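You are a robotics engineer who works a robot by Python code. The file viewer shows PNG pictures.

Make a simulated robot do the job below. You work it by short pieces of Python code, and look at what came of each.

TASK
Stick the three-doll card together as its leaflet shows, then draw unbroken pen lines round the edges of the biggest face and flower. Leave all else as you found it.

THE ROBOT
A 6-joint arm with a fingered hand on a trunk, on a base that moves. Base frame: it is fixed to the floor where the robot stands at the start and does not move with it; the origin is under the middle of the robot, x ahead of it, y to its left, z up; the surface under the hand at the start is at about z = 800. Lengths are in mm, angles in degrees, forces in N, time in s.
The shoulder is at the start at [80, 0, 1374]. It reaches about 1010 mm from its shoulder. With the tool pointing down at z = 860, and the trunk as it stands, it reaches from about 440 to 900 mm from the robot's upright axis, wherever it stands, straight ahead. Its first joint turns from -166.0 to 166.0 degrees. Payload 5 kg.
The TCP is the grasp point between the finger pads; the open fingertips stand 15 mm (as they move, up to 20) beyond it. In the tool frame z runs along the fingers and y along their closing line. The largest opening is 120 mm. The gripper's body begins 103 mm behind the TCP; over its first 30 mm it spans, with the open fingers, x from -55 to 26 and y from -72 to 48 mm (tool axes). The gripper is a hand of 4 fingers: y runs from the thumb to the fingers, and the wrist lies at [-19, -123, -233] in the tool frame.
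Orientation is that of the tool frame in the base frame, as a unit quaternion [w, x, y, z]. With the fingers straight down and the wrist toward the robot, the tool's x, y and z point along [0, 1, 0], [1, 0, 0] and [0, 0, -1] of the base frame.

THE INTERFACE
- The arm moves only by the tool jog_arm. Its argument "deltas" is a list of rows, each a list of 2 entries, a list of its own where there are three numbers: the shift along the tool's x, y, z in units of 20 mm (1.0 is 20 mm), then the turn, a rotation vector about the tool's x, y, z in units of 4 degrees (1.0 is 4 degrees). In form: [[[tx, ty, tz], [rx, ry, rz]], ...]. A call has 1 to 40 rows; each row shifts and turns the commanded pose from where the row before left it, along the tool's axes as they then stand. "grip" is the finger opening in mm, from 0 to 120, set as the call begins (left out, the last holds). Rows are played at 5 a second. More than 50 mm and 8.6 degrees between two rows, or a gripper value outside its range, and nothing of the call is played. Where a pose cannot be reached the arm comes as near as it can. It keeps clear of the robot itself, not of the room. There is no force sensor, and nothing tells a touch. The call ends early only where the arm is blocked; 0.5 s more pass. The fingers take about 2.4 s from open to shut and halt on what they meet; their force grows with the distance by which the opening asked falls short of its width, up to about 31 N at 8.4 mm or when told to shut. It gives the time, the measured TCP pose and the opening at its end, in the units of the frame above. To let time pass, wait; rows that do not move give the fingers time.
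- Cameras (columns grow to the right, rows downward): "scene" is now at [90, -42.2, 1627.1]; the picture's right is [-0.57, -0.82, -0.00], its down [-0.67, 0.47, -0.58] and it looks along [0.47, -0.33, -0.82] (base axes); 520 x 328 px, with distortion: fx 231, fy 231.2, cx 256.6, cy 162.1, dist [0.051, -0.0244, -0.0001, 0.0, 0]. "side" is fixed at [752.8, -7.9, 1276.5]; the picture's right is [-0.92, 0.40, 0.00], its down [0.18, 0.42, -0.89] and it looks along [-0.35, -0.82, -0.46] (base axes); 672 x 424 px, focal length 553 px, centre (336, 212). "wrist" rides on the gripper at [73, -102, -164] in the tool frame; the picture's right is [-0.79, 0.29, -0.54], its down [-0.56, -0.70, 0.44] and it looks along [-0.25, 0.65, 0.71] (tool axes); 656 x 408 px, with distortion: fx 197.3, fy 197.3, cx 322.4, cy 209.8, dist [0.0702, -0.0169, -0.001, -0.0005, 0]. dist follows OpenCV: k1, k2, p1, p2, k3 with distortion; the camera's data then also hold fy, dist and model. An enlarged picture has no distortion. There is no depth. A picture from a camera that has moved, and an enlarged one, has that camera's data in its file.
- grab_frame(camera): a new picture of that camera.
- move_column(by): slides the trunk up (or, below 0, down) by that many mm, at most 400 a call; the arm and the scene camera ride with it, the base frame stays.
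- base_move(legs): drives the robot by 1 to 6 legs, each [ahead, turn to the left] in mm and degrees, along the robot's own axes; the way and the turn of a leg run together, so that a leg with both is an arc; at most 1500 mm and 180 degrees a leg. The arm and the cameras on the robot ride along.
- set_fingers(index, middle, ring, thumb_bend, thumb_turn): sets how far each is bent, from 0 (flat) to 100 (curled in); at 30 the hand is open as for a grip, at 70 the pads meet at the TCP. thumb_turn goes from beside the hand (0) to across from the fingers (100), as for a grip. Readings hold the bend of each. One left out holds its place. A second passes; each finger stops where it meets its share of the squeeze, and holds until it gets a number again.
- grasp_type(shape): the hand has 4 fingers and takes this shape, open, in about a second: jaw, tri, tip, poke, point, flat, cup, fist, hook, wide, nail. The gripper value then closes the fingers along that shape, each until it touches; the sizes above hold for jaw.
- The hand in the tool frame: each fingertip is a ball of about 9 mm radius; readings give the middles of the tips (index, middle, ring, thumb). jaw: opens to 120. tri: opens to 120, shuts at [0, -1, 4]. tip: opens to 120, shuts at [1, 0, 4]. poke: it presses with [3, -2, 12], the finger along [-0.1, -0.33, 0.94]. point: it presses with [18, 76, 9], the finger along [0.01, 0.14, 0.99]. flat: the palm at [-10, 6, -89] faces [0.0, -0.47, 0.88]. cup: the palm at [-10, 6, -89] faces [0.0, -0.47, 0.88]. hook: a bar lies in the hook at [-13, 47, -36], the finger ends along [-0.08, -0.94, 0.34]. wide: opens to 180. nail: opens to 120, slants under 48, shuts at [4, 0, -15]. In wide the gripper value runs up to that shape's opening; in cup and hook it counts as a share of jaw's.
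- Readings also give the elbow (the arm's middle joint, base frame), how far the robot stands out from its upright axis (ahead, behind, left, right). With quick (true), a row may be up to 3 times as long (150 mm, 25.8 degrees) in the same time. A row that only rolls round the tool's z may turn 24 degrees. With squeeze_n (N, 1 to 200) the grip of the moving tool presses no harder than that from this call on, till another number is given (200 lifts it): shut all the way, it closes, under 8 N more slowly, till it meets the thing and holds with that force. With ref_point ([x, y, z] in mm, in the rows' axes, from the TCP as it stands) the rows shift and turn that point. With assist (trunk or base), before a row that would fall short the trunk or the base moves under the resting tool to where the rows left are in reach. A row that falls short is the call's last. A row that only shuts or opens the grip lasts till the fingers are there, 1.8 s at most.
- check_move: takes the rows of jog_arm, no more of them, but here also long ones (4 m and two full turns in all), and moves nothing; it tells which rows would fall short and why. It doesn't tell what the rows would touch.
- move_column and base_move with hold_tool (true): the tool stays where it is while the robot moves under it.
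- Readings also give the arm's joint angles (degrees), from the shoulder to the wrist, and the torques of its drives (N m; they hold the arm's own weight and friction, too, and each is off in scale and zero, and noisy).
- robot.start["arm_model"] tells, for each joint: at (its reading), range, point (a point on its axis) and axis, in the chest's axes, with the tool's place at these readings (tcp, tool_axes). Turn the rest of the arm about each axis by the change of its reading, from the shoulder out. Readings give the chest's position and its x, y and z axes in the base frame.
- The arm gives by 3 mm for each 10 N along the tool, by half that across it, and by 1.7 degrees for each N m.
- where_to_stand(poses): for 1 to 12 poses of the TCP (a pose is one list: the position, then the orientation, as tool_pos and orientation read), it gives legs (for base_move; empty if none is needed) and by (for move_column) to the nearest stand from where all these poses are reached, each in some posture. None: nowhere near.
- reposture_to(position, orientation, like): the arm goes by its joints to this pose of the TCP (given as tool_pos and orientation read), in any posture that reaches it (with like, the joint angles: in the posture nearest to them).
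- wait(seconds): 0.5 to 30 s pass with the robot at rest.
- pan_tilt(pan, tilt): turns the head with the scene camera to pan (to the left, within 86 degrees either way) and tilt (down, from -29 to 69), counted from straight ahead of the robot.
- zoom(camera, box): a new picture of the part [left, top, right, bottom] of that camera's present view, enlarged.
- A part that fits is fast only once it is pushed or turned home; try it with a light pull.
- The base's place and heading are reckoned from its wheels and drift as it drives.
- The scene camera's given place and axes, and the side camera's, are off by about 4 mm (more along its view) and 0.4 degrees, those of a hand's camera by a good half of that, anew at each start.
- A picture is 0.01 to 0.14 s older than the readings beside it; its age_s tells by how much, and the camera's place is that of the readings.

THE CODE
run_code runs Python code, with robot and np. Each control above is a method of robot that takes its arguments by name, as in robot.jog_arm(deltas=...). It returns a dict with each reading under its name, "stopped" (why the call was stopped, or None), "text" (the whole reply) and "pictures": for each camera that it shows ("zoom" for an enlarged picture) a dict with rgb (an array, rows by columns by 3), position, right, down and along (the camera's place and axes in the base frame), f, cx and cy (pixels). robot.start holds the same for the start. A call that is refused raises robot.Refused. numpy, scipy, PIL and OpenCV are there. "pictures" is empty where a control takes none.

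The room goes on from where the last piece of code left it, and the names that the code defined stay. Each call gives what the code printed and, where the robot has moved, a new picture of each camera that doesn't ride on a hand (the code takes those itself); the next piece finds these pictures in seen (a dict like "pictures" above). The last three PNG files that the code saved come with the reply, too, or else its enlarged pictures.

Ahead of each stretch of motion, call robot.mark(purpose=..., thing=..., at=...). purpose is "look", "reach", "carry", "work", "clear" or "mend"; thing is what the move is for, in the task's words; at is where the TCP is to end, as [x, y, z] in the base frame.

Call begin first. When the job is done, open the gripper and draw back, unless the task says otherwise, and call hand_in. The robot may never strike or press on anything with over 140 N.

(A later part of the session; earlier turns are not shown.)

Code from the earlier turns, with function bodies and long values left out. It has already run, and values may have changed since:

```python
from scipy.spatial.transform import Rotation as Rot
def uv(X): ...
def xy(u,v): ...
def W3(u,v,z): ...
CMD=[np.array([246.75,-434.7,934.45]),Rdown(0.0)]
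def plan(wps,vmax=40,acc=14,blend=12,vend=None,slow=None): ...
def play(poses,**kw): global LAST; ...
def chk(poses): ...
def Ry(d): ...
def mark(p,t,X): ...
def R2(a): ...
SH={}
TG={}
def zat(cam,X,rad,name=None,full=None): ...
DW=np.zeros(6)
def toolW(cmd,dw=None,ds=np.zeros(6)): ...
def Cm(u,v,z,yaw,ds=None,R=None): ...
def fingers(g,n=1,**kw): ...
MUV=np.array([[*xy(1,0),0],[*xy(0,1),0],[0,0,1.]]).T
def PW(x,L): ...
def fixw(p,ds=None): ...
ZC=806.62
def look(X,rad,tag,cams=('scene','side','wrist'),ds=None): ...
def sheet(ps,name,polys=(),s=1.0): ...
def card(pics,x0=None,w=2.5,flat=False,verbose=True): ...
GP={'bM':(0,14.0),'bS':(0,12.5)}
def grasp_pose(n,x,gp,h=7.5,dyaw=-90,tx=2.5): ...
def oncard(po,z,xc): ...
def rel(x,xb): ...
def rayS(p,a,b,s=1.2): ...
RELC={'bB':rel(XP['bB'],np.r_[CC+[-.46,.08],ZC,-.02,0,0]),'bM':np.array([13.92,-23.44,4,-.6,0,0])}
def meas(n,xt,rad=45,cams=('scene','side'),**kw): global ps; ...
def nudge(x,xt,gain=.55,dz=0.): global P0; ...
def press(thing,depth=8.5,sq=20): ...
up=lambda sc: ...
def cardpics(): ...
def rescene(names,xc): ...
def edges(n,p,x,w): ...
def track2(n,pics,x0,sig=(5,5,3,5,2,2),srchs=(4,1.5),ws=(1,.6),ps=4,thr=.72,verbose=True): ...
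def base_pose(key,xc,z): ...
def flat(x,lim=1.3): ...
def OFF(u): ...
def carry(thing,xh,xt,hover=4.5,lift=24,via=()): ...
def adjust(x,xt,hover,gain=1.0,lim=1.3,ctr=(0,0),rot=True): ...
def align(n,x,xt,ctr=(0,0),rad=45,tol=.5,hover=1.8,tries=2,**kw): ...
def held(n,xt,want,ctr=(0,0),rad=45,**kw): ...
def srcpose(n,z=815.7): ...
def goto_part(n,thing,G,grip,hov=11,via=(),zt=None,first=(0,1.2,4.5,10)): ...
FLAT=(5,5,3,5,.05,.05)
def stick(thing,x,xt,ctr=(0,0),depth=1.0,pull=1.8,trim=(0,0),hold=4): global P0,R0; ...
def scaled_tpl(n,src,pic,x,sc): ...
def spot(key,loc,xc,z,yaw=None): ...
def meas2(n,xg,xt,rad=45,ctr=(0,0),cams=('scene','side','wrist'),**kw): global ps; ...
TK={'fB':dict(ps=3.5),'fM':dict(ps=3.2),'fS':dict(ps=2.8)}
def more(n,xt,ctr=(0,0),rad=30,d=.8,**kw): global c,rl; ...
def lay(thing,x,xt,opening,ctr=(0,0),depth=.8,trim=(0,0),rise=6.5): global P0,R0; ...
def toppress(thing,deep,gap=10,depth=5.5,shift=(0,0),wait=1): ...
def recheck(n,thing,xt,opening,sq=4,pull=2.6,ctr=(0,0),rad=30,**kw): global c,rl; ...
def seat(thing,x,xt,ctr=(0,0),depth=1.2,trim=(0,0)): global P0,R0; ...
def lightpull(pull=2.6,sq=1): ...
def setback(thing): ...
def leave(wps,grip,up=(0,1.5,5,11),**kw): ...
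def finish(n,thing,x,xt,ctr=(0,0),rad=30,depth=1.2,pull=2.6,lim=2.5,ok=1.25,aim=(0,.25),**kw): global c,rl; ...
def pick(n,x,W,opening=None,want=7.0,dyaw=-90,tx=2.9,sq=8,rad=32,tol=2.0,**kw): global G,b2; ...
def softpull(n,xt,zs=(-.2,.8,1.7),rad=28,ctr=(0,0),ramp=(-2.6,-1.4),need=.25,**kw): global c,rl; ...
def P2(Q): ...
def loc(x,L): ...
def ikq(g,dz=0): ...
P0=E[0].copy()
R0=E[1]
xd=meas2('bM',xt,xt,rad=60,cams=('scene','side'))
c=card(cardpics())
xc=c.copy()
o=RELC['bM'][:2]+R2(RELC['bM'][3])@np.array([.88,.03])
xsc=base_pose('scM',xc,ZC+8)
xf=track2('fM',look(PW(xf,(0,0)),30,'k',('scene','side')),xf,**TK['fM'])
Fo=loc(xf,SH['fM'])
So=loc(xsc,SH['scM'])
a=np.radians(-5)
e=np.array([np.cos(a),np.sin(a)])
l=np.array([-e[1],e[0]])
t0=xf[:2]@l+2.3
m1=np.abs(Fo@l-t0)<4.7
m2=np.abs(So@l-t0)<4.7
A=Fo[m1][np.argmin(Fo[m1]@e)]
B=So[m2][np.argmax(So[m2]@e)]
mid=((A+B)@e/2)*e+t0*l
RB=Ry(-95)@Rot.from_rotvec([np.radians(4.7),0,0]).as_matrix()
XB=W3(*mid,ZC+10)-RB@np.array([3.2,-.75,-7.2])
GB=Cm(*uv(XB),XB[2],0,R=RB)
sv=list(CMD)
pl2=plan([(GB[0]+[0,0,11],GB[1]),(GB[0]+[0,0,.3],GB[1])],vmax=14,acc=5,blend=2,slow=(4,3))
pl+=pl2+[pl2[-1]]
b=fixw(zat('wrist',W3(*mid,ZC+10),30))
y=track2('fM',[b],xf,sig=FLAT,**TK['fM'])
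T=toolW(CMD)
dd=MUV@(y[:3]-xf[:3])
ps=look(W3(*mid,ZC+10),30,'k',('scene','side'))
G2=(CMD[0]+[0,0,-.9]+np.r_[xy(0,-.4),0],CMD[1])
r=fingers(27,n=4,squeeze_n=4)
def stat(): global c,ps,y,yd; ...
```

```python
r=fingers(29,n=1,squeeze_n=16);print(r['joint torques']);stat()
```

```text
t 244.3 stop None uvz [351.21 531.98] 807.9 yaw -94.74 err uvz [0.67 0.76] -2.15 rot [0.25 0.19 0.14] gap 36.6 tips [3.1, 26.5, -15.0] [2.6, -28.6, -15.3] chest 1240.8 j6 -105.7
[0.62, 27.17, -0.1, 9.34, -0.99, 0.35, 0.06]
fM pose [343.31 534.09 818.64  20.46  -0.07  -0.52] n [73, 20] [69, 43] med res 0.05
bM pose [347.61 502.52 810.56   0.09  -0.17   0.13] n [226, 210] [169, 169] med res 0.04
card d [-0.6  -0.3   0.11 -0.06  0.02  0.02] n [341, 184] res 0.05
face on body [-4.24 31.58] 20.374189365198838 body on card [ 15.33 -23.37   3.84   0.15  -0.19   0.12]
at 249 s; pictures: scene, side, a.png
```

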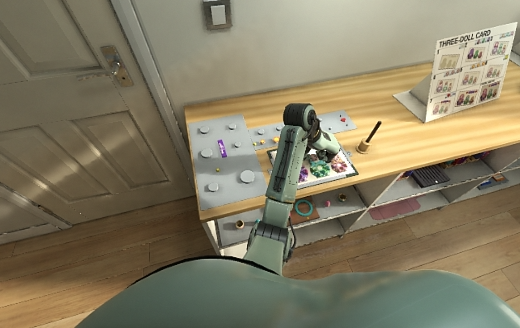

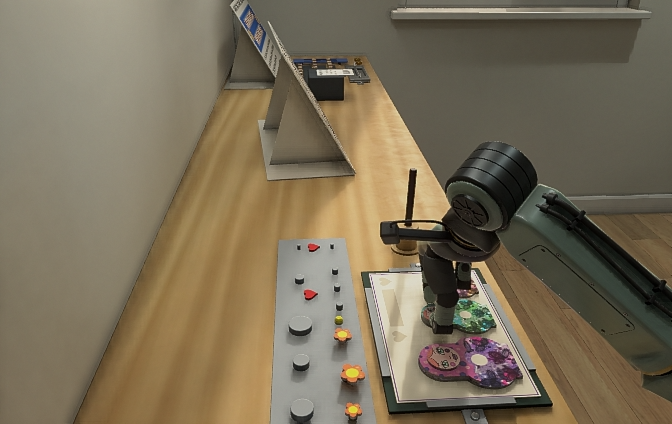

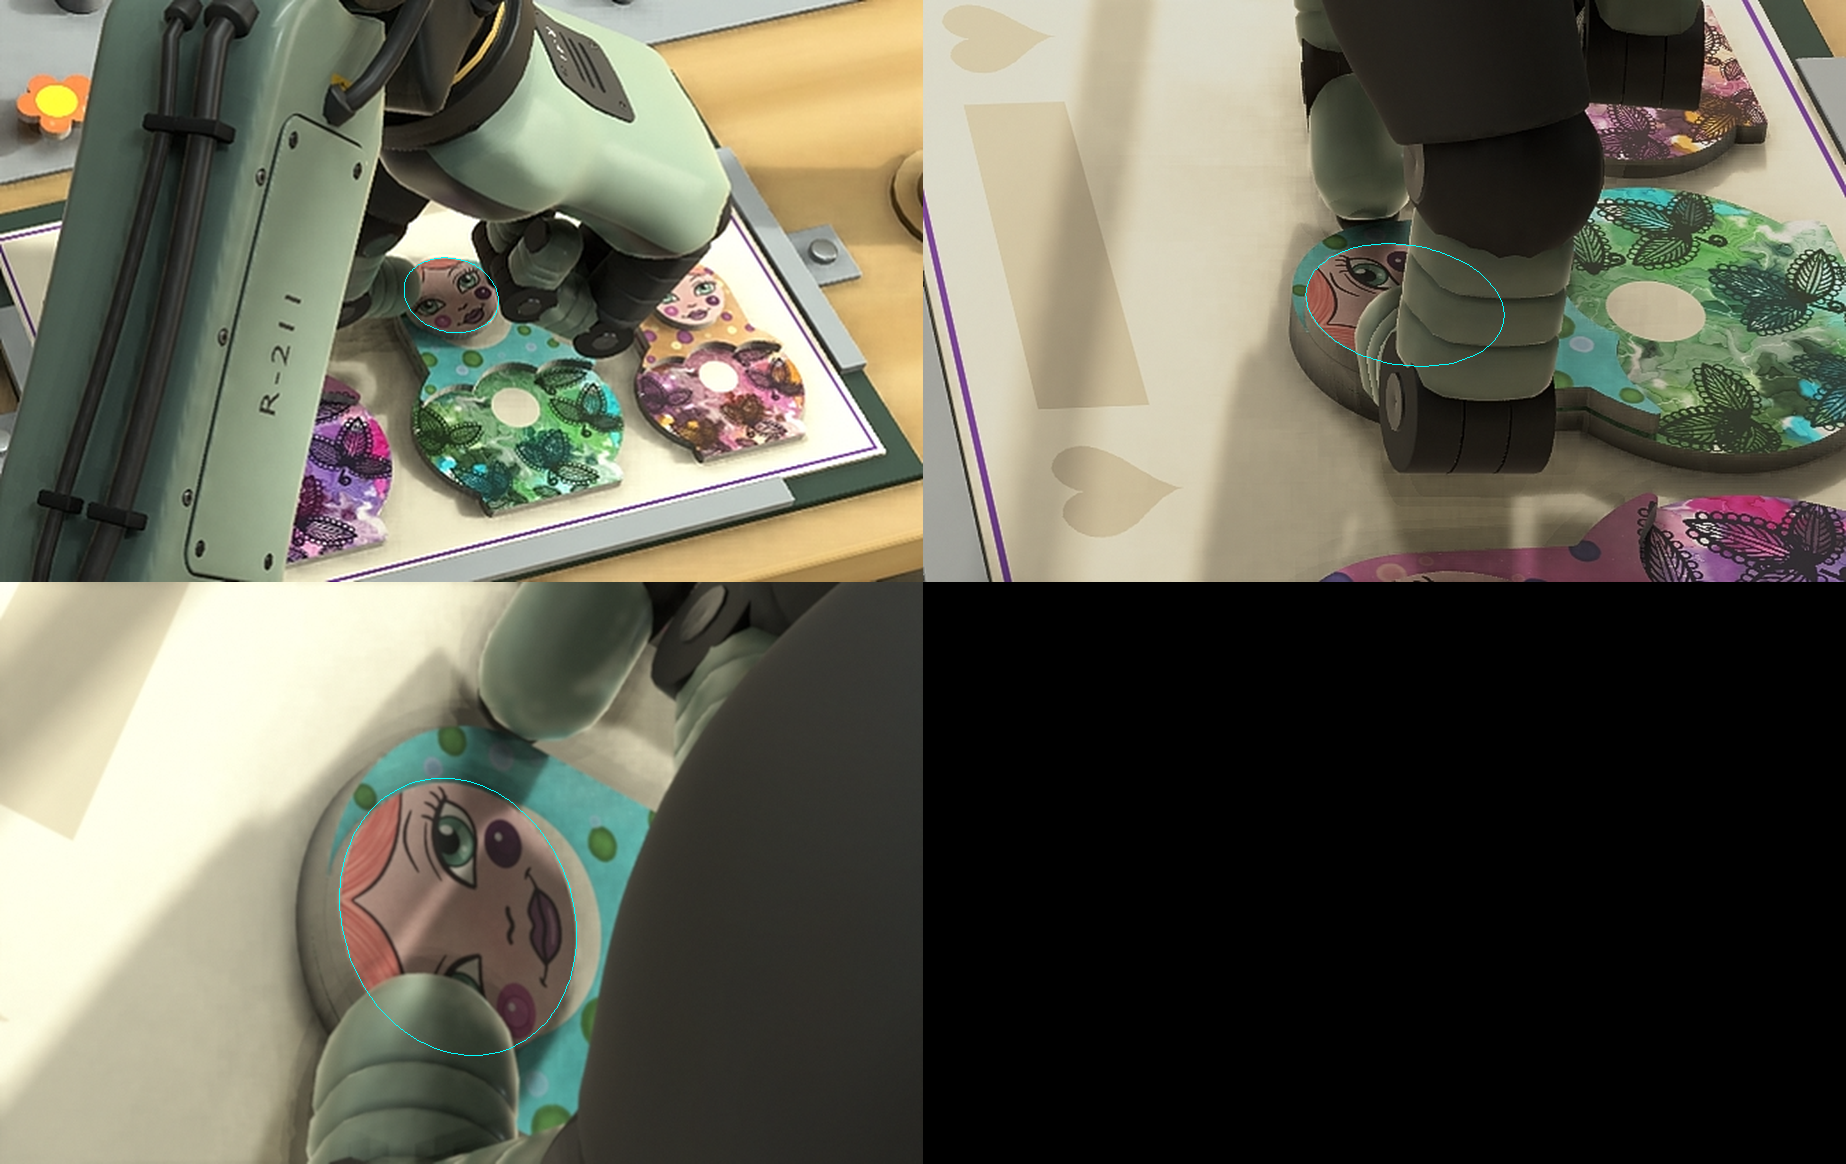

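```python
r=fingers(25.5,n=1,squeeze_n=200);print(r['text']);stat()
```

```text
t 252.5 stop None uvz [349.67 533.35] 809.7 yaw -94.85 err uvz [-0.87  2.13] -0.35 rot [0.03 0.24 0.03] gap 24.1 tips [4.1, 20.9, -15.5] [4.5, -20.2, -18.0] chest 1240.8 j6 -105.7
time: 252.5
tool_pos: [387.8, -506.3, 809.7]
orientation: [-0.038, 0.977, -0.209, 0.007]
finger_gap: 24.1
shape: nail
bend: [72.0, 100.0, 100.0, 48.0, 100.0]
fingertips: [[4.1, 20.9, -15.5], [-11.0, -2.9, -68.9], [-33.4, -4.9, -77.8], [4.5, -20.2, -18.0]]
joint angles: [50.5, 26.9, 0.0, 96.8, -30.2, -105.7, 50.6]
joint torques: [0.15, 25.09, -0.37, 8.14, -0.47, 0.27, -0.09]
elbow: [219.8, -166.2, 894.2]
joints allow a turn about the tool's z of: [20.0, -150.0]
trunk travel left (down, up): [-519.0, 321.0]
robot x, y, heading: [3.8, 2.3, 0.2]
stands out: [517.0, 296.0, 338.0, 581.0]
chest position: [-0.3, -0.1, 1240.8]
chest axes: [[1.0, 0.0, 0.0002], [0.0, 1.0, 0.0001], [-0.0002, -0.0001, 1.0]]
head pan, tilt: [-35.0, 54.7]
fM pose [341.32 532.61 821.12  37.99  -4.02   2.6 ] n [0, 0] [23, 10] med res 0.09
bM pose [346.14 500.38 810.65  -0.17  -0.13   0.25] n [221, 211] [195, 161] med res 0.05
card d [-0.72 -0.14  0.11 -0.    0.02  0.04] n [341, 183] res 0.05
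face on body [-4.91 32.22] 38.154179400854716 body on card [ 13.95 -25.68   3.93  -0.16  -0.16   0.22]
at 253 s; pictures: scene, side, a.png
```

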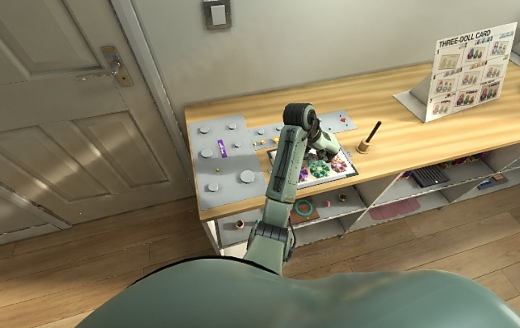

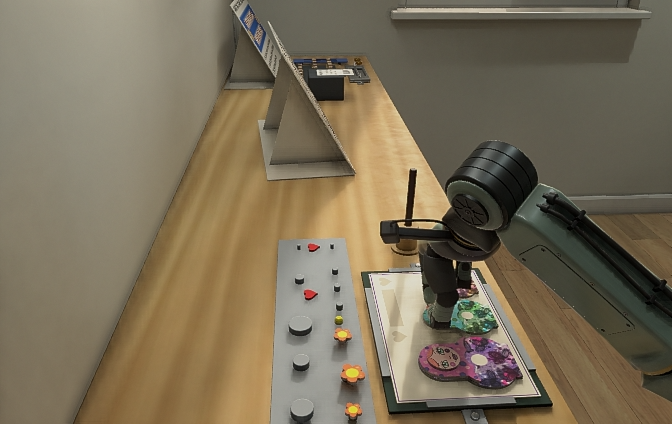

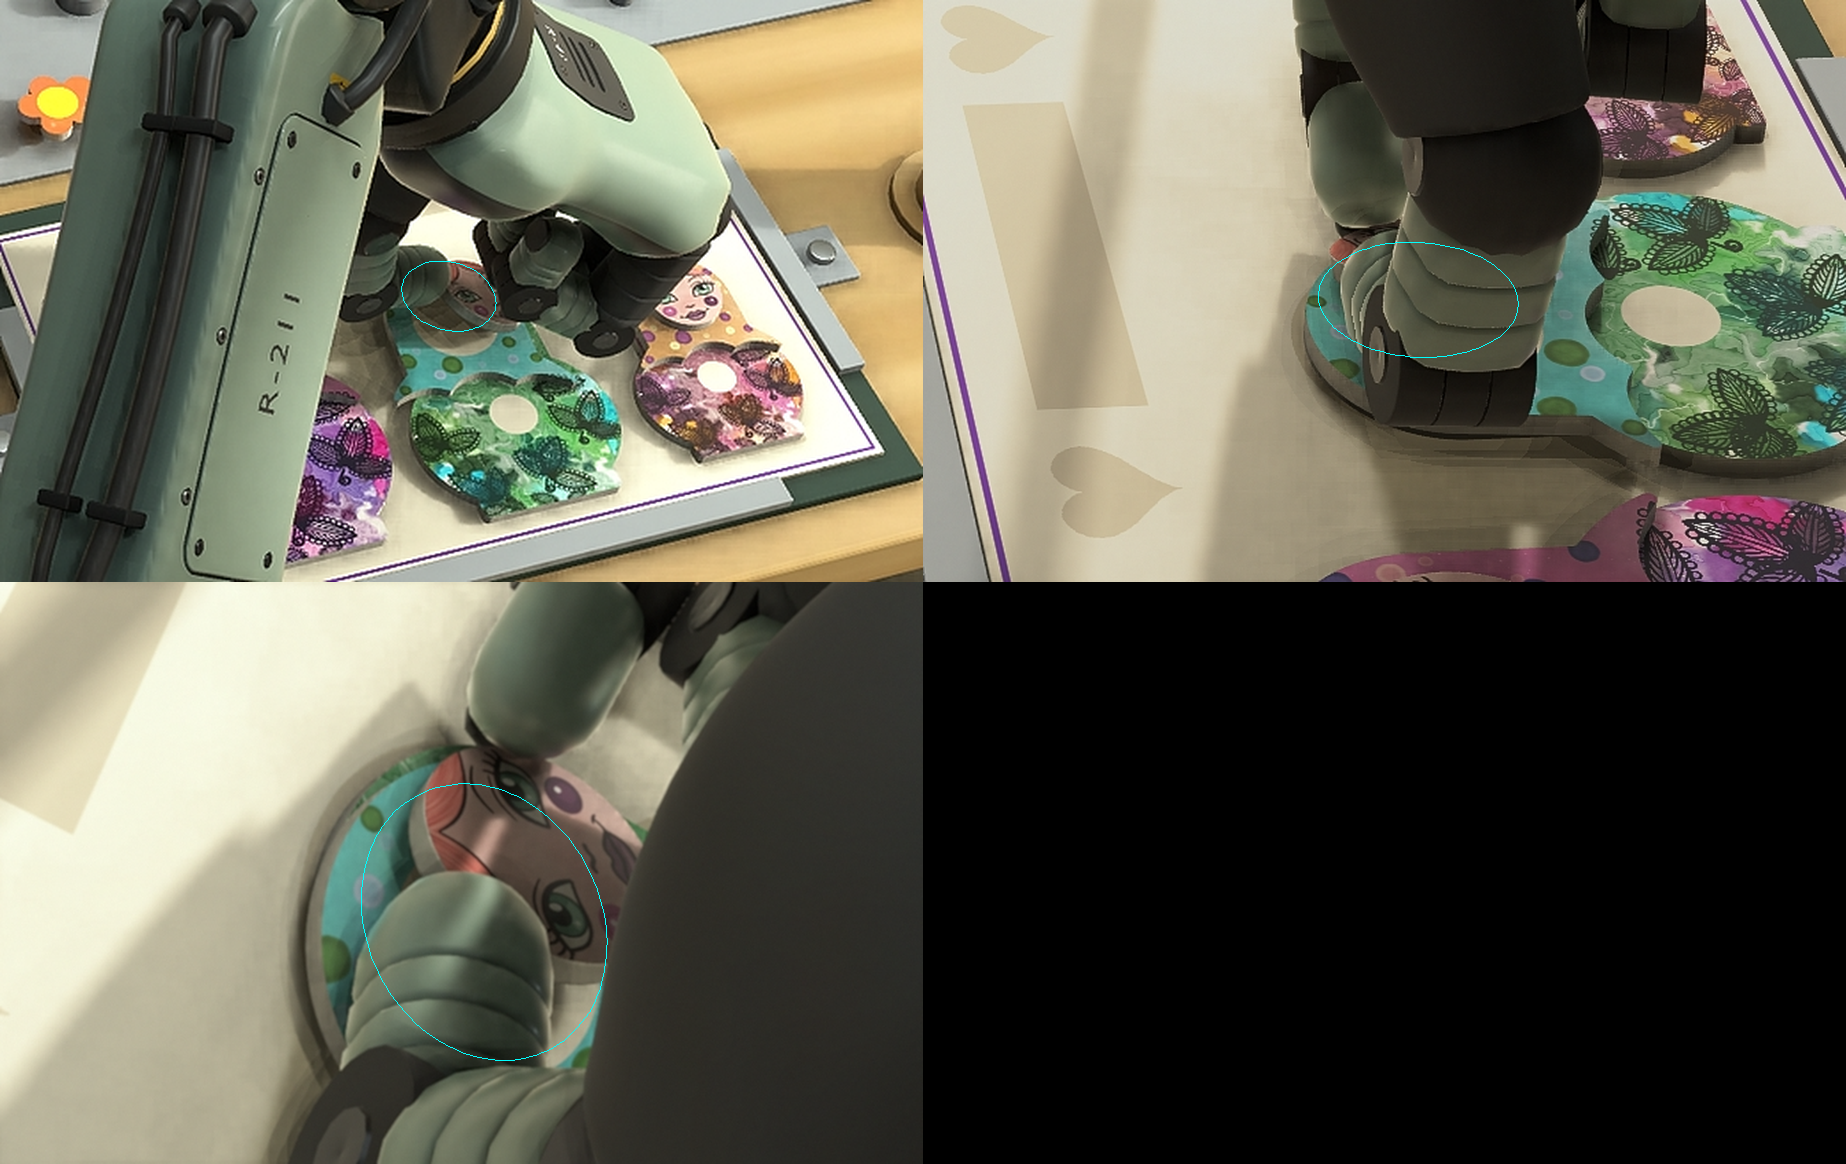

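```python
pp=look(PW(xd,(0,10)),55,'k',('scene','side'))
xd=track2('bM',pp,yd)
best=None
for du in(-2,-4,-6):
    for dy in(0,4):
        s_=track2('scM',pp,np.r_[xd[:2]+[du,0],ZC+8,xd[3]+dy,0,0],sig=(5,5,.5,5,1,1),srchs=(3,1.5),ws=(1.5,1,.6))
sheet(pp+[ps[2]],'a.png',[(PW(xd,SH['bM']),(255,0,0)),(PW(s_,SH['scM']),(0,0,255))],1.5)
```

```text
bM pose [346.14 500.37 810.67  -0.17  -0.11   0.24] n [222, 210] [194, 169] med res 0.06
scM pose [340.34 501.47 814.46  -4.62   0.27   1.47] n [35, 11] [104, 51] med res 0.09
scM pose [340.35 501.47 814.45  -4.61   0.27   1.49] n [35, 11] [104, 49] med res 0.1
scM pose [340.35 501.47 814.46  -4.61   0.29   1.48] n [35, 11] [103, 50] med res 0.1
scM pose [340.35 501.46 814.45  -4.61   0.27   1.49] n [34, 11] [103, 49] med res 0.09
scM pose [340.34 501.47 814.46  -4.62   0.3    1.48] n [36, 11] [104, 50] med res 0.1
scM pose [340.35 501.48 814.45  -4.62   0.27   1.5 ] n [36, 11] [104, 49] med res 0.09
at 253 s; pictures: a.png
```

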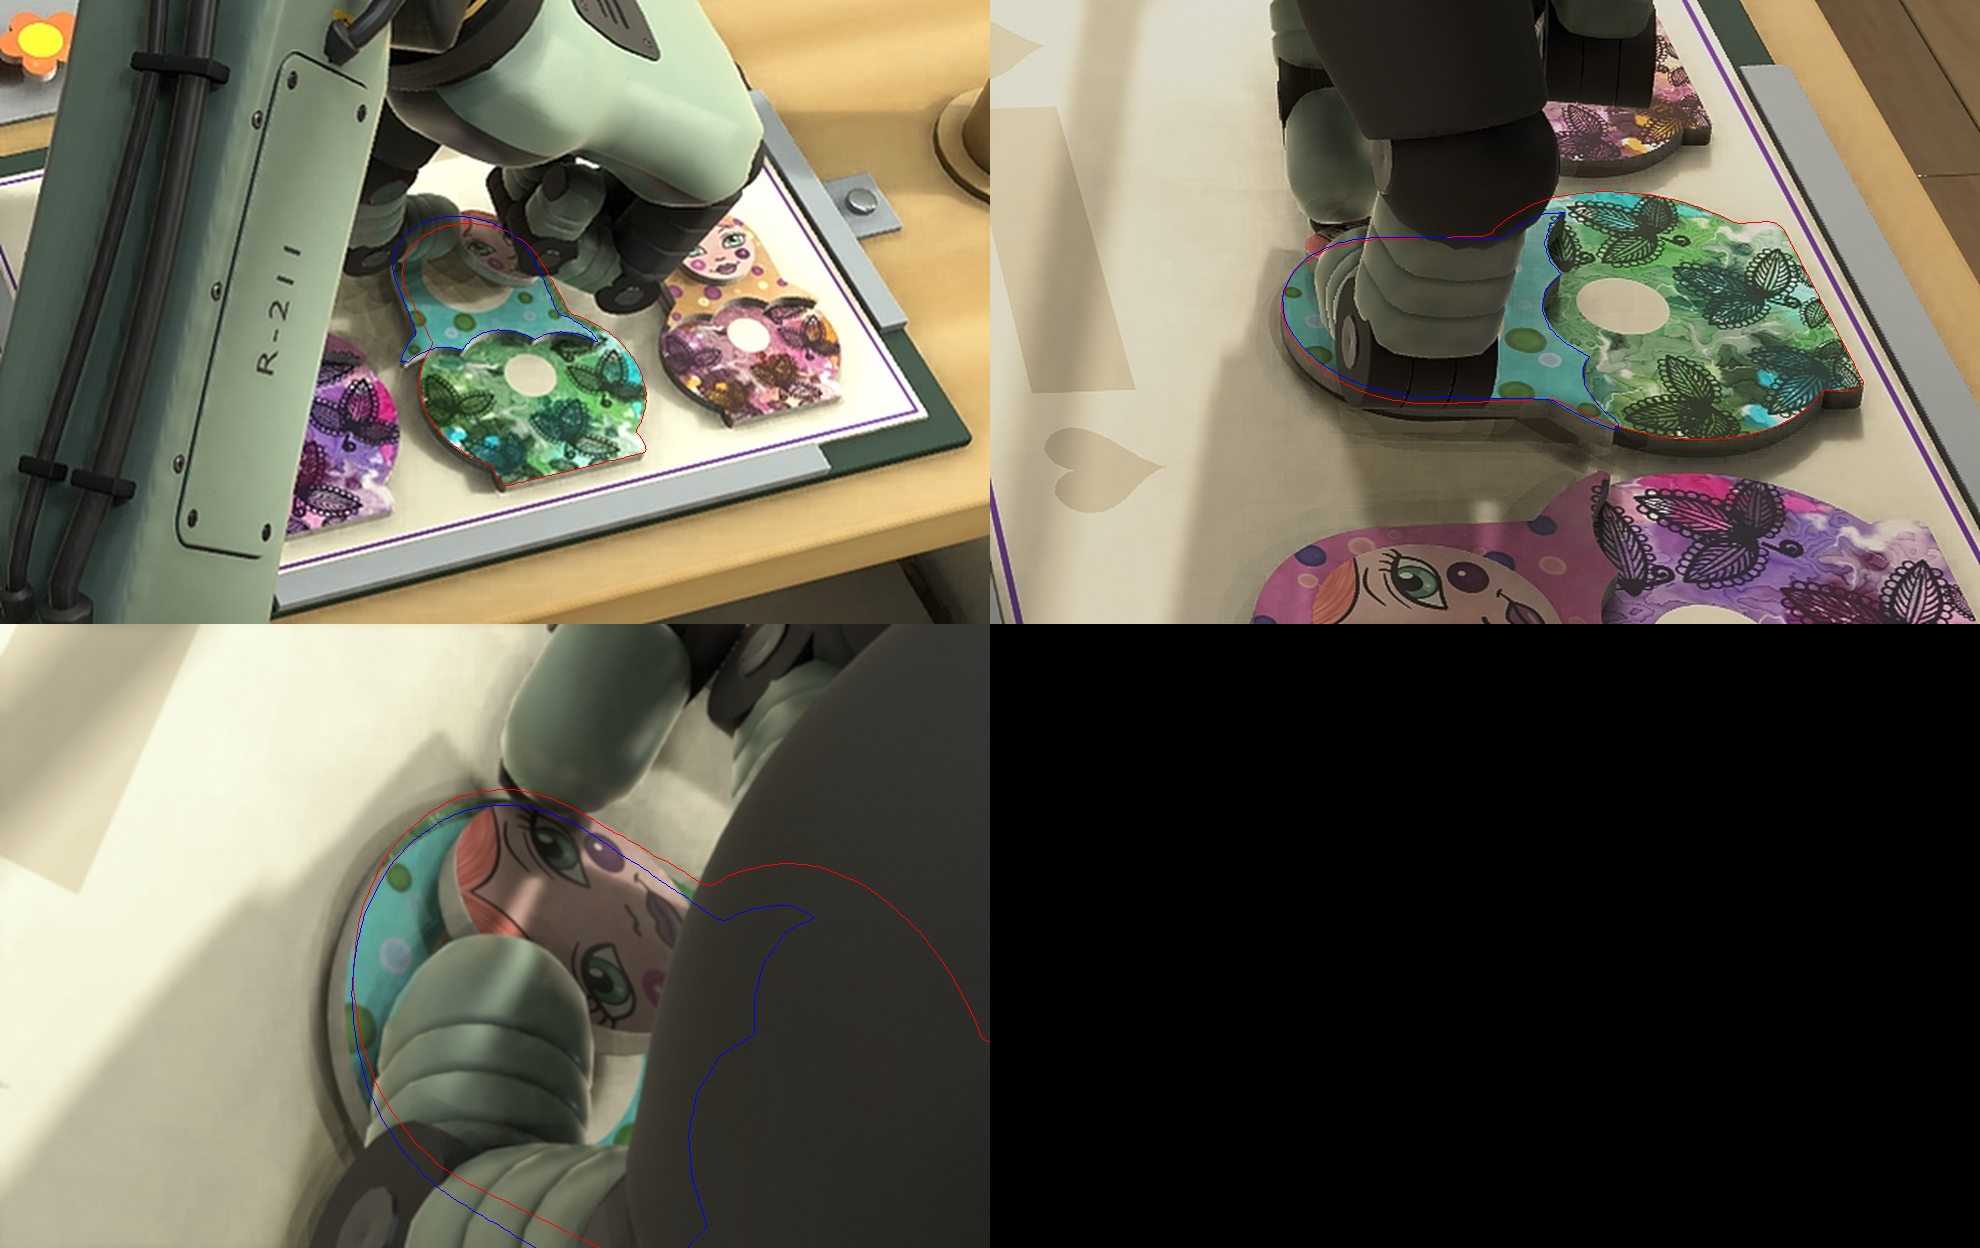

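```python
ps=look(W3(352,525,818),28,'k');res=[]
import itertools,io,contextlib
for du,dv,yw,ty in itertools.product((353,357),(521,525),(20,35),(15,28)):
    buf=io.StringIO()
    with contextlib.redirect_stdout(buf):
        try:y=track2('fM',[ps[0],ps[2]],[du,dv,820,yw,0,ty],sig=(8,8,5,20,15,15),srchs=(4,3,1.5),ps=3.2)
        except Exception as ex:continue
    print(buf.getvalue().strip());res.append(y)
```

```text
fM pose [349.11 525.32 819.72  23.94   1.64  16.34] n [1, 0] [15, 29] med res 0.11
fM pose [352.78 524.06 820.    18.57   1.3   28.88] n [0, 0] [23, 31] med res 0.11
fM pose [350.12 521.52 819.66  30.58  -1.73  19.97] n [0, 0] [22, 18] med res 0.13
fM pose [351.55 528.52 822.75  20.98  -7.1   23.32] n [0, 41] [13, 49] med res 0.04
fM pose [351.96 528.11 821.97  21.13  -7.39  23.15] n [0, 41] [13, 47] med res 0.05
fM pose [351.56 528.52 822.75  20.98  -7.13  23.33] n [0, 41] [13, 49] med res 0.05
fM pose [350.76 529.31 824.25  20.53  -7.32  23.96] n [0, 41] [32, 46] med res 0.07
fM pose [351.5  528.57 822.85  20.97  -7.07  23.34] n [0, 41] [13, 49] med res 0.04
fM pose [354.87 525.3  818.22  18.66   2.41  17.34] n [1, 24] [31, 25] med res 0.11
fM pose [357.25 520.56 819.79  19.89   0.76  29.09] n [0, 0] [24, 15] med res 0.09
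fM pose [357.25 521.27 819.93  39.01  -2.15  15.73] n [0, 0] [20, 18] med res 0.11
fM pose [357.41 523.32 820.27  31.73  -1.62  29.83] n [0, 0] [23, 14] med res 0.09
fM pose [351.56 528.51 822.74  20.98  -7.13  23.33] n [0, 41] [12, 49] med res 0.04
fM pose [354.16 526.4  819.75  19.02   0.08  30.11] n [0, 6] [29, 35] med res 0.13
fM pose [355.96 524.1  818.62  38.21   4.28  35.01] n [0, 0] [34, 19] med res 0.12
fM pose [357.2  524.21 818.72  33.3   -0.8   39.37] n [1, 1] [34, 20] med res 0.11
at 253 s; pictures: 987_zoom.png, 989_zoom.png, 991_zoom.png
```

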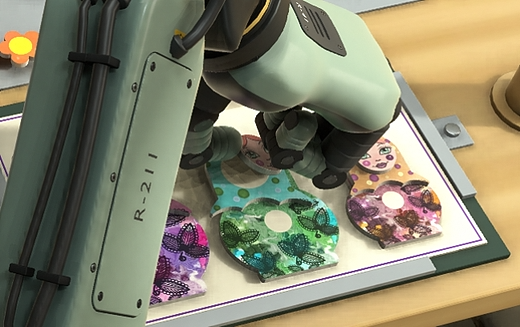

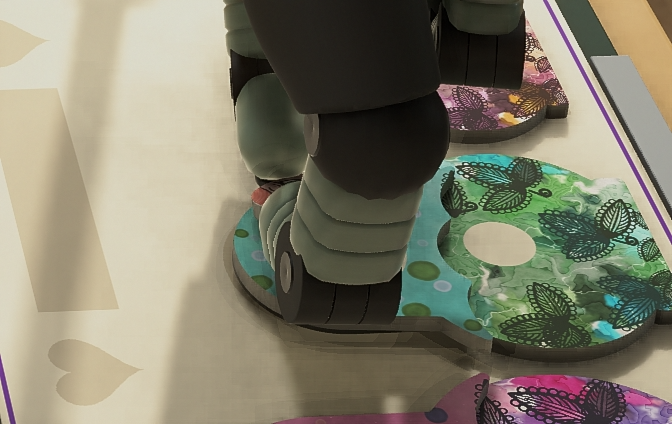

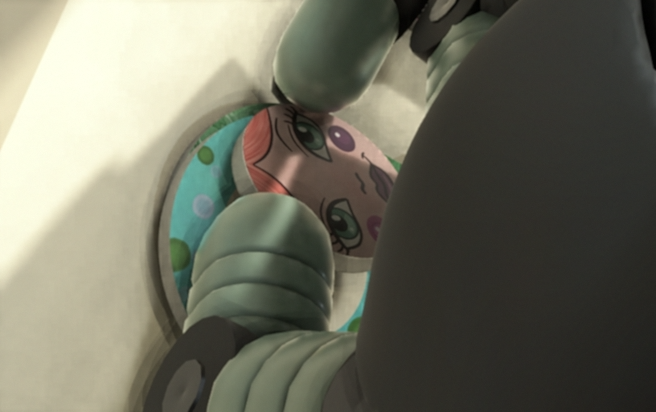

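```python
Gn=grasp_pose('fM',np.array([349.5,527.5,ZC+12,20,0,0]),(0,0),h=8,dyaw=-110,tx=3.5)
mark('mend','middle face',Gn[0])
P=CMD[0].copy();R=CMD[1]
pl=[(P+[0,0,d],R) for d in(1.0,1.6,1.6,2.5,6)];sv=list(CMD);CMD[:]=pl[-1];pl2=plan([(Gn[0]+[0,0,9],Gn[1])],vmax=10,acc=5);CMD[:]=sv
play(pl+pl2+[pl2[-1]],grip=39,squeeze_n=8)
ps=look(W3(349,527,818),30,'k');y=track2('fM',ps[:2],[349.5,527.5,ZC+12,21,0,0],sig=(8,8,2,20,5,5),srchs=(6,3,1.5),ps=3.2)
pp=look(PW(xd,(0,10)),55,'k',('scene','side'));xd=track2('bM',pp,xd);s_=track2('scM',pp,s_,sig=(5,5,.5,5,1,1),srchs=(3,1.5),ws=(1.5,1,.6))
sheet(pp+[ps[2]],'a.png',[(PW(xd,SH['bM']),(255,0,0)),(PW(s_,SH['scM']),(0,0,255)),(PW(y,SH['fM']),(0,255,255))],1.5)
```

```text
t 254.7 stop None uvz [349.76 525.54] 821.1 yaw -89.93 err uvz [-0.97  2.44] -0.78 rot [ 0.35  0.11 -0.05] gap 38.9 tips [3.4, 27.9, -14.5] [2.2, -30.5, -16.4] chest 1240.8 j6 -103.0
fM pose [350.31 526.71 818.64  19.08  -0.17   0.03] n [79, 27] [73, 65] med res 0.04
bM pose [346.11 500.39 810.74  -0.19  -0.1    0.22] n [221, 164] [198, 138] med res 0.04
scM pose [340.16 501.34 814.77  -5.39  -0.11   0.63] n [20, 1] [94, 102] med res 0.09
at 255 s; pictures: scene, side, a.png
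```

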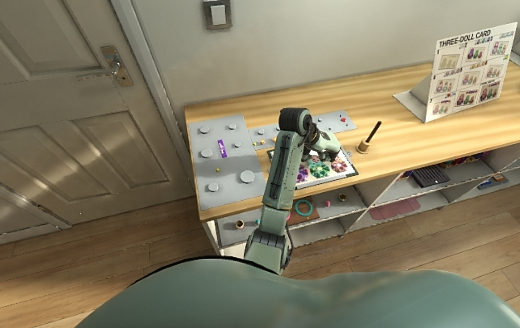

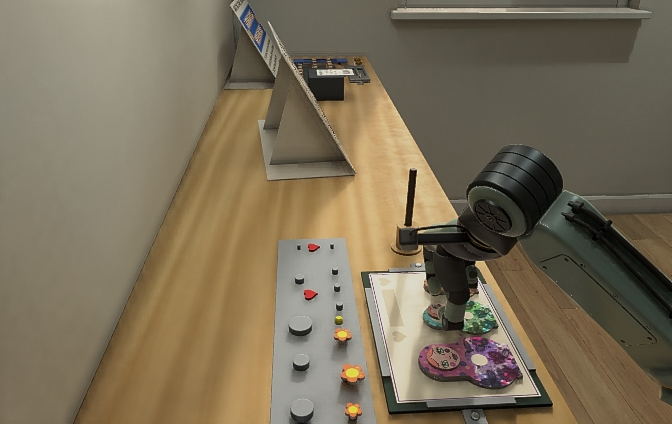

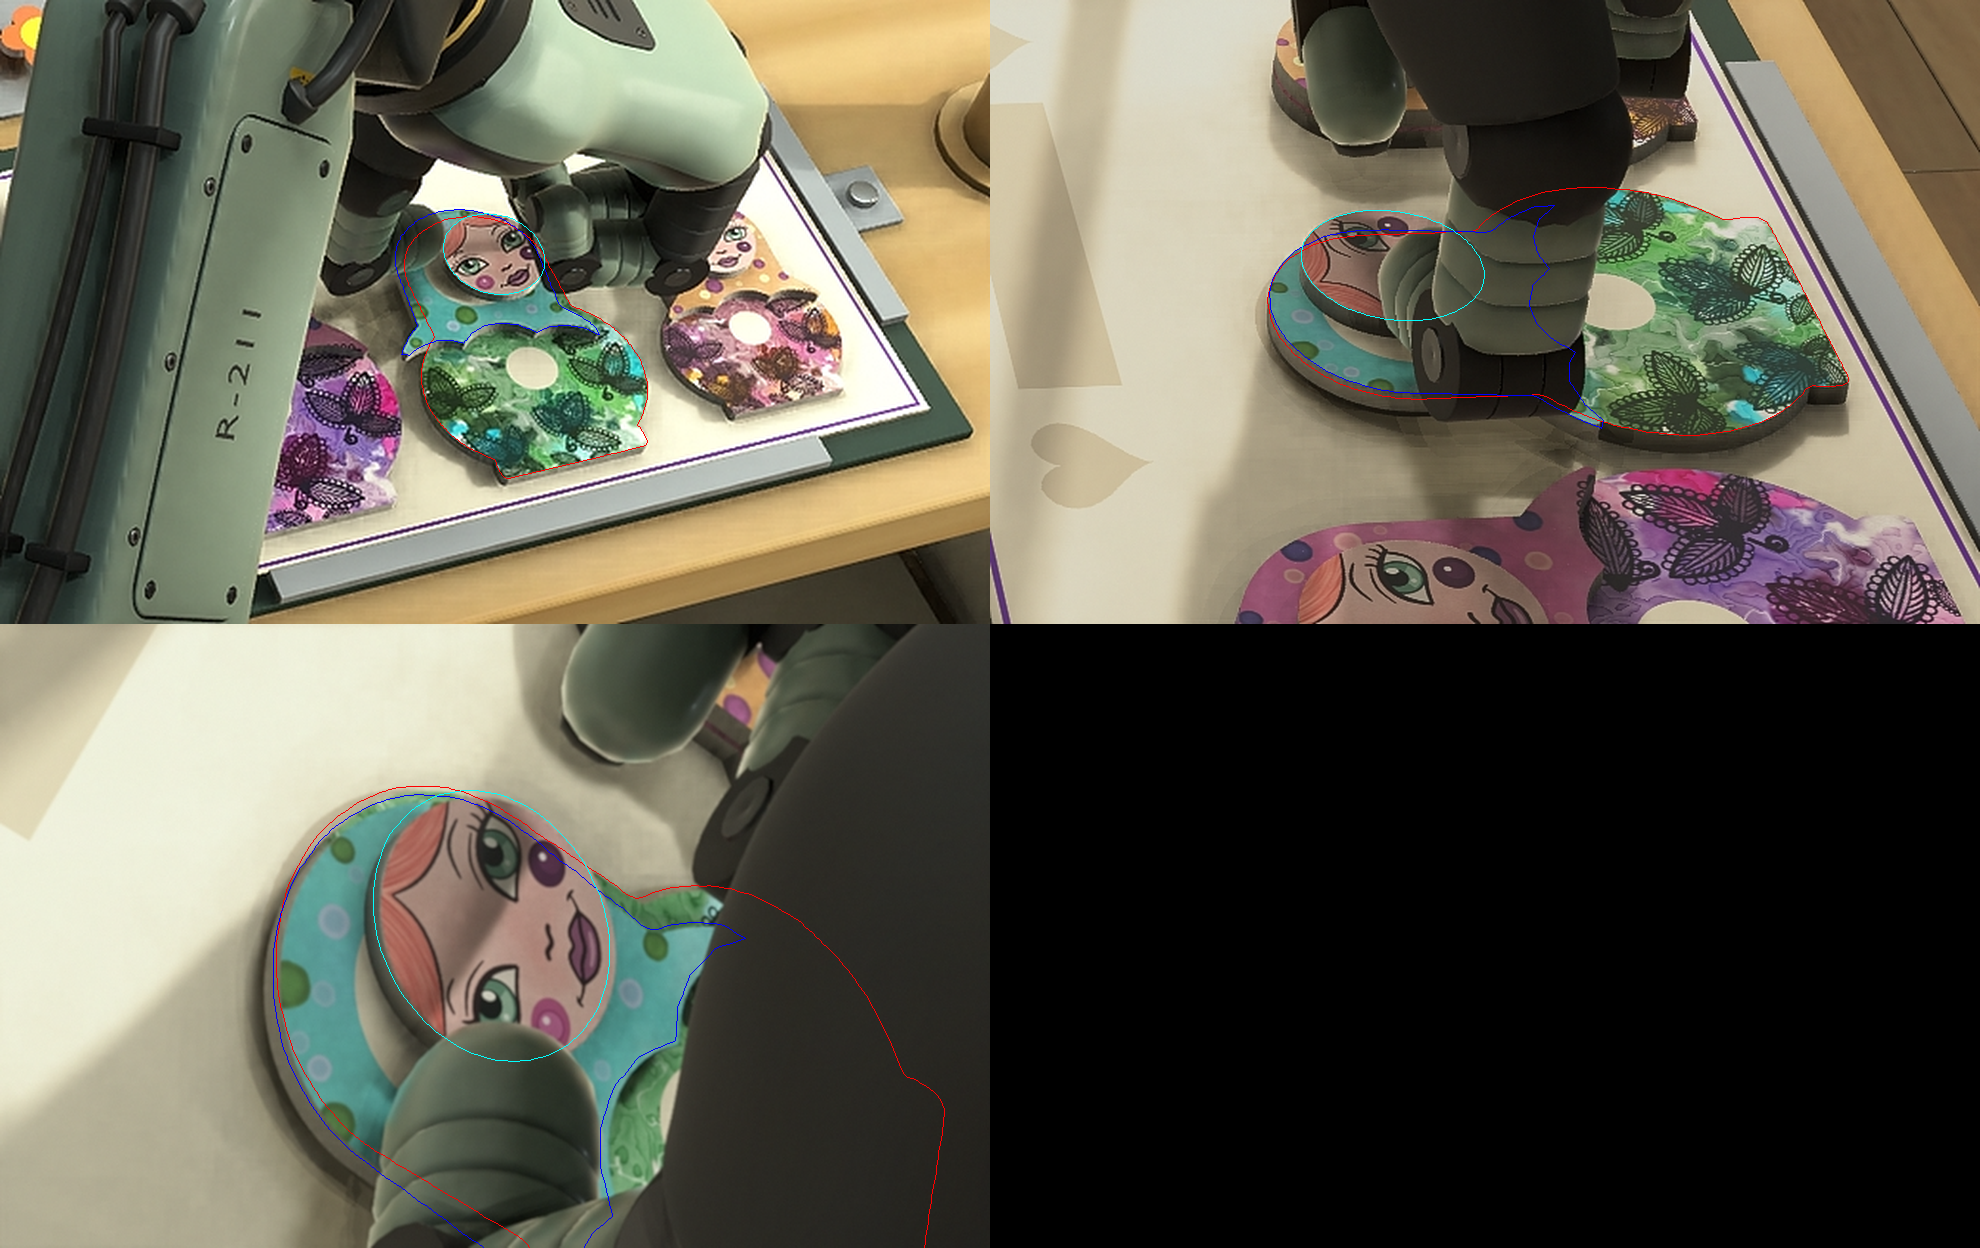

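```python
xf=y.copy();xsc=s_.copy();S=SH['bM']
for v in(-48,-47,-46,-45,-44,-42,-40,-39,-38,-36):
    m=np.abs(S[:,1]-v)<.6
    if m.any():print(v,S[m,0].min().round(1),S[m,0].max().round(1))
print(S[:,1].min())
S=SH['scM']
for v in(4,6,8,10,12,14,18):
    m=np.abs(S[:,1]-v)<.8
    if m.any():print(v,S[m,0].min().round(1),S[m,0].max().round(1))
xd[4:]=0;G=grasp_pose('bM',xd,(0,-45),h=8,dyaw=-90,tx=3.2);print(ikq(G),ikq(G,12))
```

```text
-48 -22.6 23.6
-47 -23.6 24.3
-46 -23.9 24.4
-45 -24.0 24.4
-44 -24.0 24.4
-42 -23.8 24.3
-40 -24.7 24.4
-39 -25.7 25.5
-38 -26.7 26.6
-36 -28.6 28.4
-48.18649057172013
4 -26.0 26.3
6 -23.9 23.7
8 -23.2 23.3
10 -23.2 23.4
12 -23.2 23.4
14 -23.2 23.3
18 -23.2 23.4
(array([  54.,   15.,    0.,  113.,  -30., -103.,   41.]), np.float64(0.0)) (array([  54.,   16.,    0.,  114.,  -31., -104.,   40.]), np.float64(0.0))
at 255 s; pictures: none, as the robot has not moved
```

```python
n='bM';GP['bM']=(0.2,-45.3);G=grasp_pose(n,xd,GP[n],h=8,dyaw=-90,tx=3.2);mark('mend','middle body',G[0])
B=G[0].copy();B[2]=CMD[0][2]
pl=plan([(B,G[1]),(G[0]+[0,0,6],G[1])],vmax=25,acc=10,blend=5,slow=(4,4));pl.append(pl[-1]);chk(pl);play(pl,grip=46,squeeze_n=8)
b=fixw(zat('wrist',PW(xd,(0,-30)),35));x=track2(n,[b],xd,sig=FLAT);print(x-xd);sheet([b],'a.png',[(PW(x,SH[n]),(0,255,255))],1.5)
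```

```text
8 rows: every row is in reach
fingertips at the last pose, as now bent (base frame): [[306.0, -504.0, 825.0], [304.0, -469.0, 865.0], [285.0, -458.0, 875.0], [325.0, -450.0, 827.0]]
t 256.4 stop None uvz [347.61 454.53] 809.4 yaw -89.93 err uvz [0.04 3.54] -1.48 rot [ 0.34 -0.01  0.14] gap 47.5 tips [3.8, 32.9, -15.4] [3.5, -33.6, -16.6] chest 1240.8 j6 -103.5
bM pose [345.38 499.44 809.76  -0.23  -0.     0.02] n [213] [98] med res 0.03
[-0.73 -0.96 -0.98 -0.05 -0.    0.02]
at 256 s; pictures: scene, side, a.png
```

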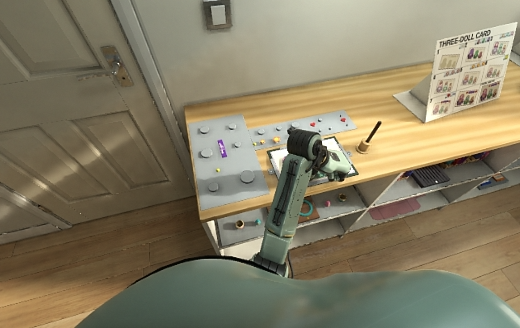

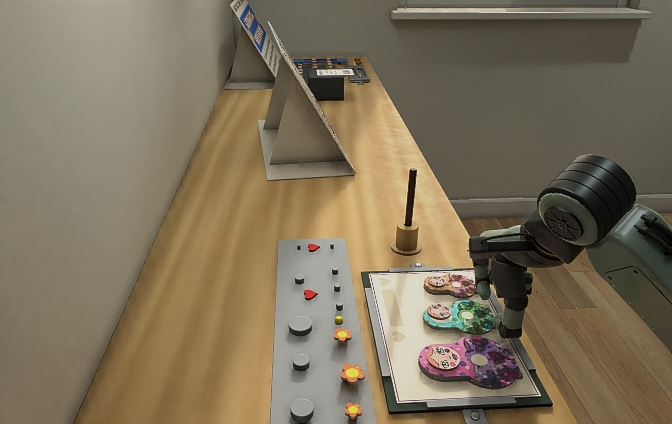

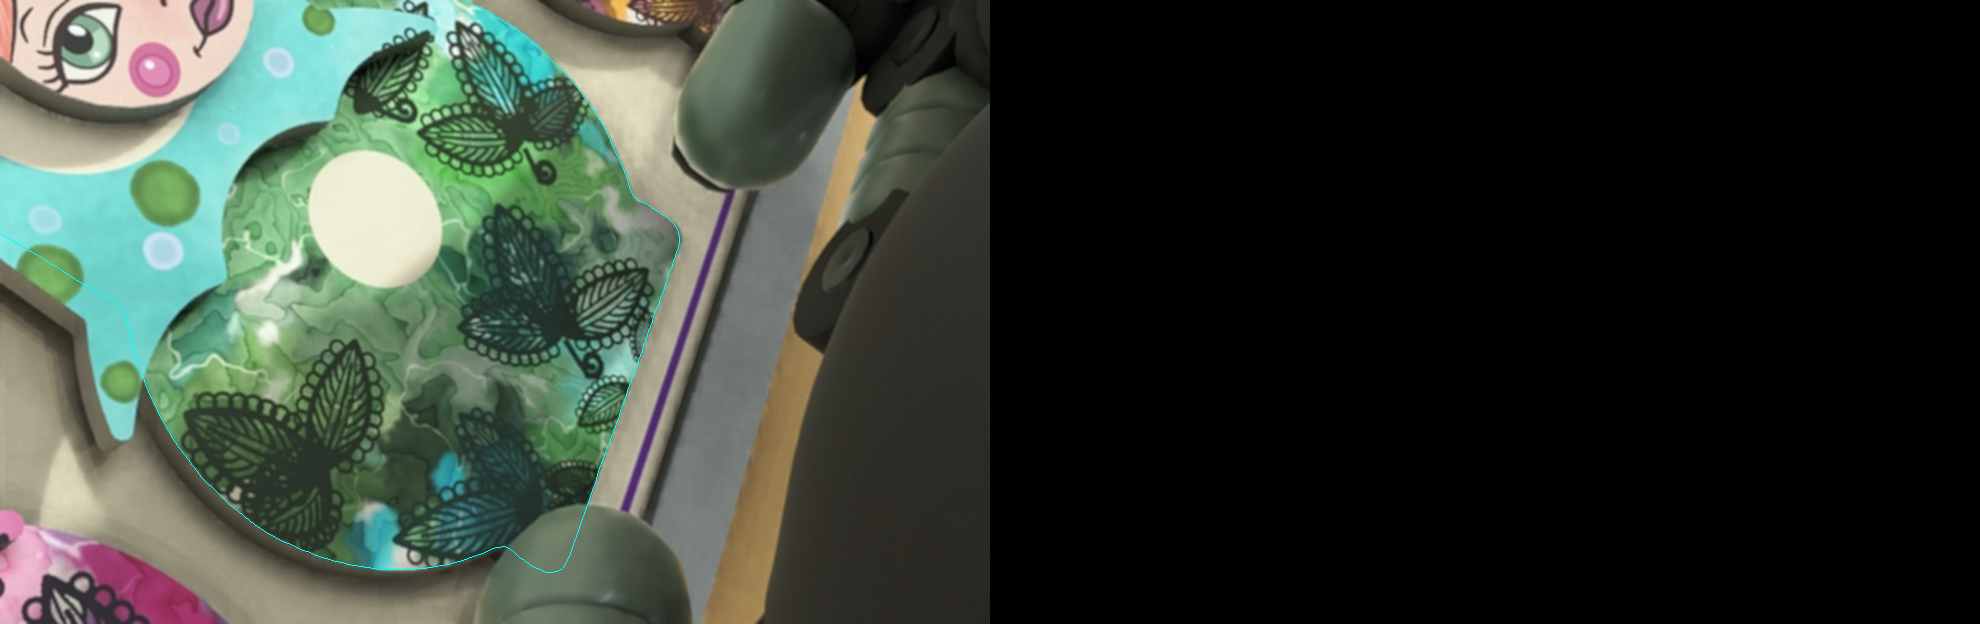

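```python
x=(x+xd)/2
xh=pick(n,x,48.3,want=7.2,dyaw=-90,tx=3.2,sq=9)
play([(CMD[0]+[0,0,d],CMD[1]) for d in(.7,1.4,1.9,1.9)])
c=card(cardpics());xt=oncard(TG['bM'],ZC+4,np.r_[c[:2],ZC,c[3],0,0])
x=meas2(n,xh+[0,0,1.5,0,0,0],xt,rad=60,cams=('scene','side'));print(PW(x,[(0,48),(0,-48),(-35,-15),(35,-15)])[:,2]-ZC-4)
```

```text
t 257.5 stop None uvz [347.61 452.1 ] 803.8 yaw -90.04 err uvz [0.43 1.58] -0.39 rot [ 0.34 -0.01  0.05] gap 47.5 tips [3.8, 32.9, -15.4] [3.5, -33.6, -16.6] chest 1240.8 j6 -102.7
bM pose [346.03 499.82 809.76  -0.26  -0.     0.01] n [188] [64] med res 0.03
part in tool [ 3.11  0.25 -6.71]
t 258.8 stop None uvz [347.74 452.04] 803.8 yaw -89.93 err uvz [0.55 1.52] -0.39 rot [ 0.34 -0.01  0.16] gap 40.1 tips [2.8, 30.6, -15.0] [3.1, -31.3, -16.0] chest 1240.8 j6 -102.7
bM pose [345.81 500.   809.69  -0.37  -0.05   0.09] n [188] [60] med res 0.03
held in tool [ 3.29 -0.06 -6.68]
t 259.7 stop None uvz [347.35 452.54] 806.1 yaw -89.93 err uvz [0.17 2.02] 0.01 rot [0.35 0.11 0.16] gap 40.2 tips [2.8, 30.6, -15.0] [3.1, -31.3, -16.0] chest 1240.8 j6 -102.9
card d [-0.51 -0.19  1.   -0.04 -0.67  0.04] n [304, 221] res 0.07
bM pose [346.34 500.49 812.03  -0.31  -0.53   0.18] n [14, 207] [39, 178] med res 0.05
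   off [-1.   -1.66  1.41 -0.2  -0.53  0.18] at grip/ctr [-1.   -1.66] 1.41
[0.96 1.85 1.65 1.43]
at 260 s; pictures: scene, side, 1018_zoom.png, 1020_zoom.png, 1022_zoom.png
```

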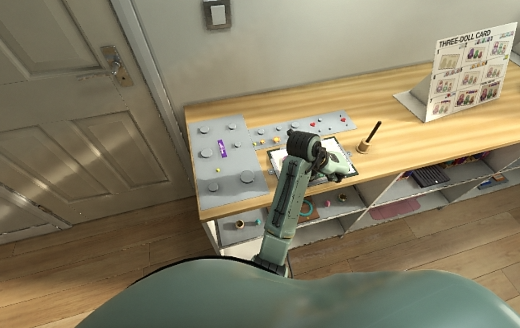

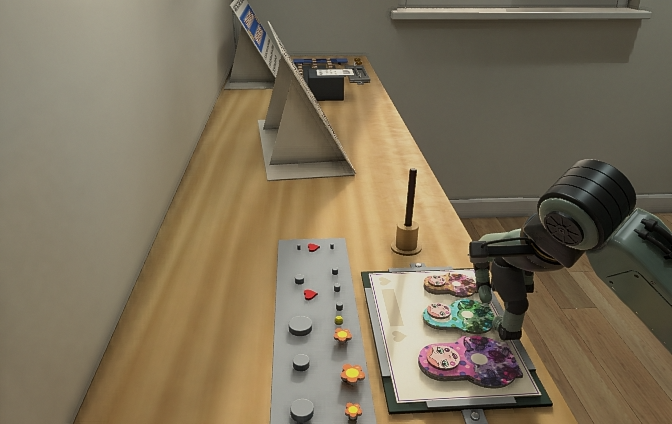

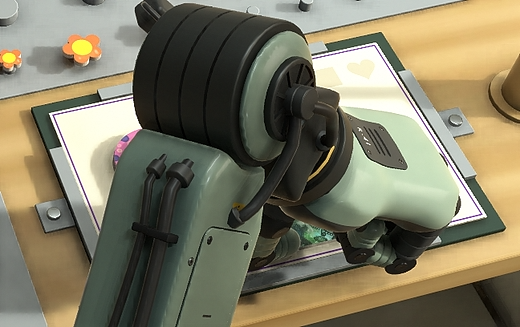

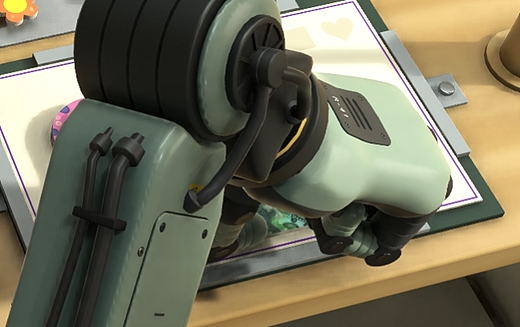

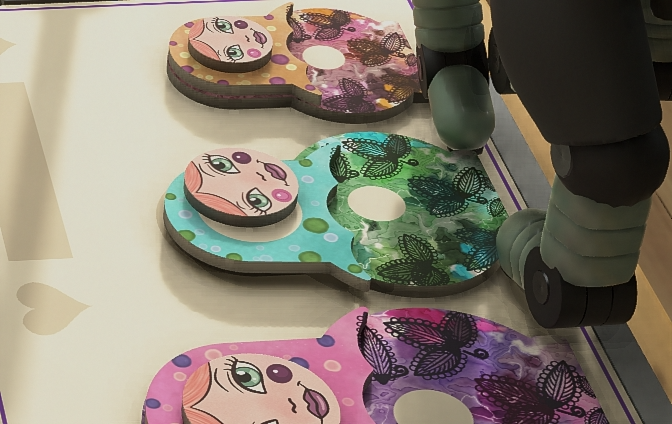

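```python
mark('mend','middle body',CMD[0])
def about(cmd,ctr_uv,ang,dz=0):
    C=W3(*ctr_uv,0)-np.r_[DW[:2],0];Rz=Rot.from_rotvec([0,0,np.radians(ang)]).as_matrix();p=cmd[0].copy();p[:2]=(C+Rz@(p-C))[:2];return p+[0,0,dz],Rz@cmd[1]
c0=list(CMD)
r=play([about(c0,x[:2],a,dz) for a,dz in((0,-.7),(0,-1.2),(.7,-1.2),(1.4,-1.2),(2.1,-1.2),(2.6,-1.2),(2.6,-1.2))]);print(r['joint torques'])
c=card(cardpics());x=meas2(n,x+[0,0,-1,1,0,0],xt,rad=60,cams=('scene','side'));print(rel(x,c))
```

```text
t 261.2 stop None uvz [347.66 452.86] 804.6 yaw -87.5 err uvz [-1.74  2.3 ] -0.29 rot [ 0.24  0.14 -0.01] gap 40.1 tips [3.0, 27.9, -14.9] [3.1, -31.3, -16.0] chest 1240.8 j6 -101.8
[0.63, 22.29, -0.46, 9.92, -0.72, 0.85, -0.03]
card d [ 0.1   0.06  0.56  0.32 -0.44  0.02] n [297, 219] res 0.08
bM pose [346.93 500.84 811.53   0.14  -0.37   0.18] n [11, 208] [50, 173] med res 0.05
   off [-0.42 -1.32  0.91  0.25 -0.37  0.18] at grip/ctr [-0.42 -1.32] 0.91
[ 13.78 -25.53   4.15  -0.18   0.07   0.16]
at 261 s; pictures: scene, side, 1027_zoom.png, 1029_zoom.png, 1031_zoom.png
```

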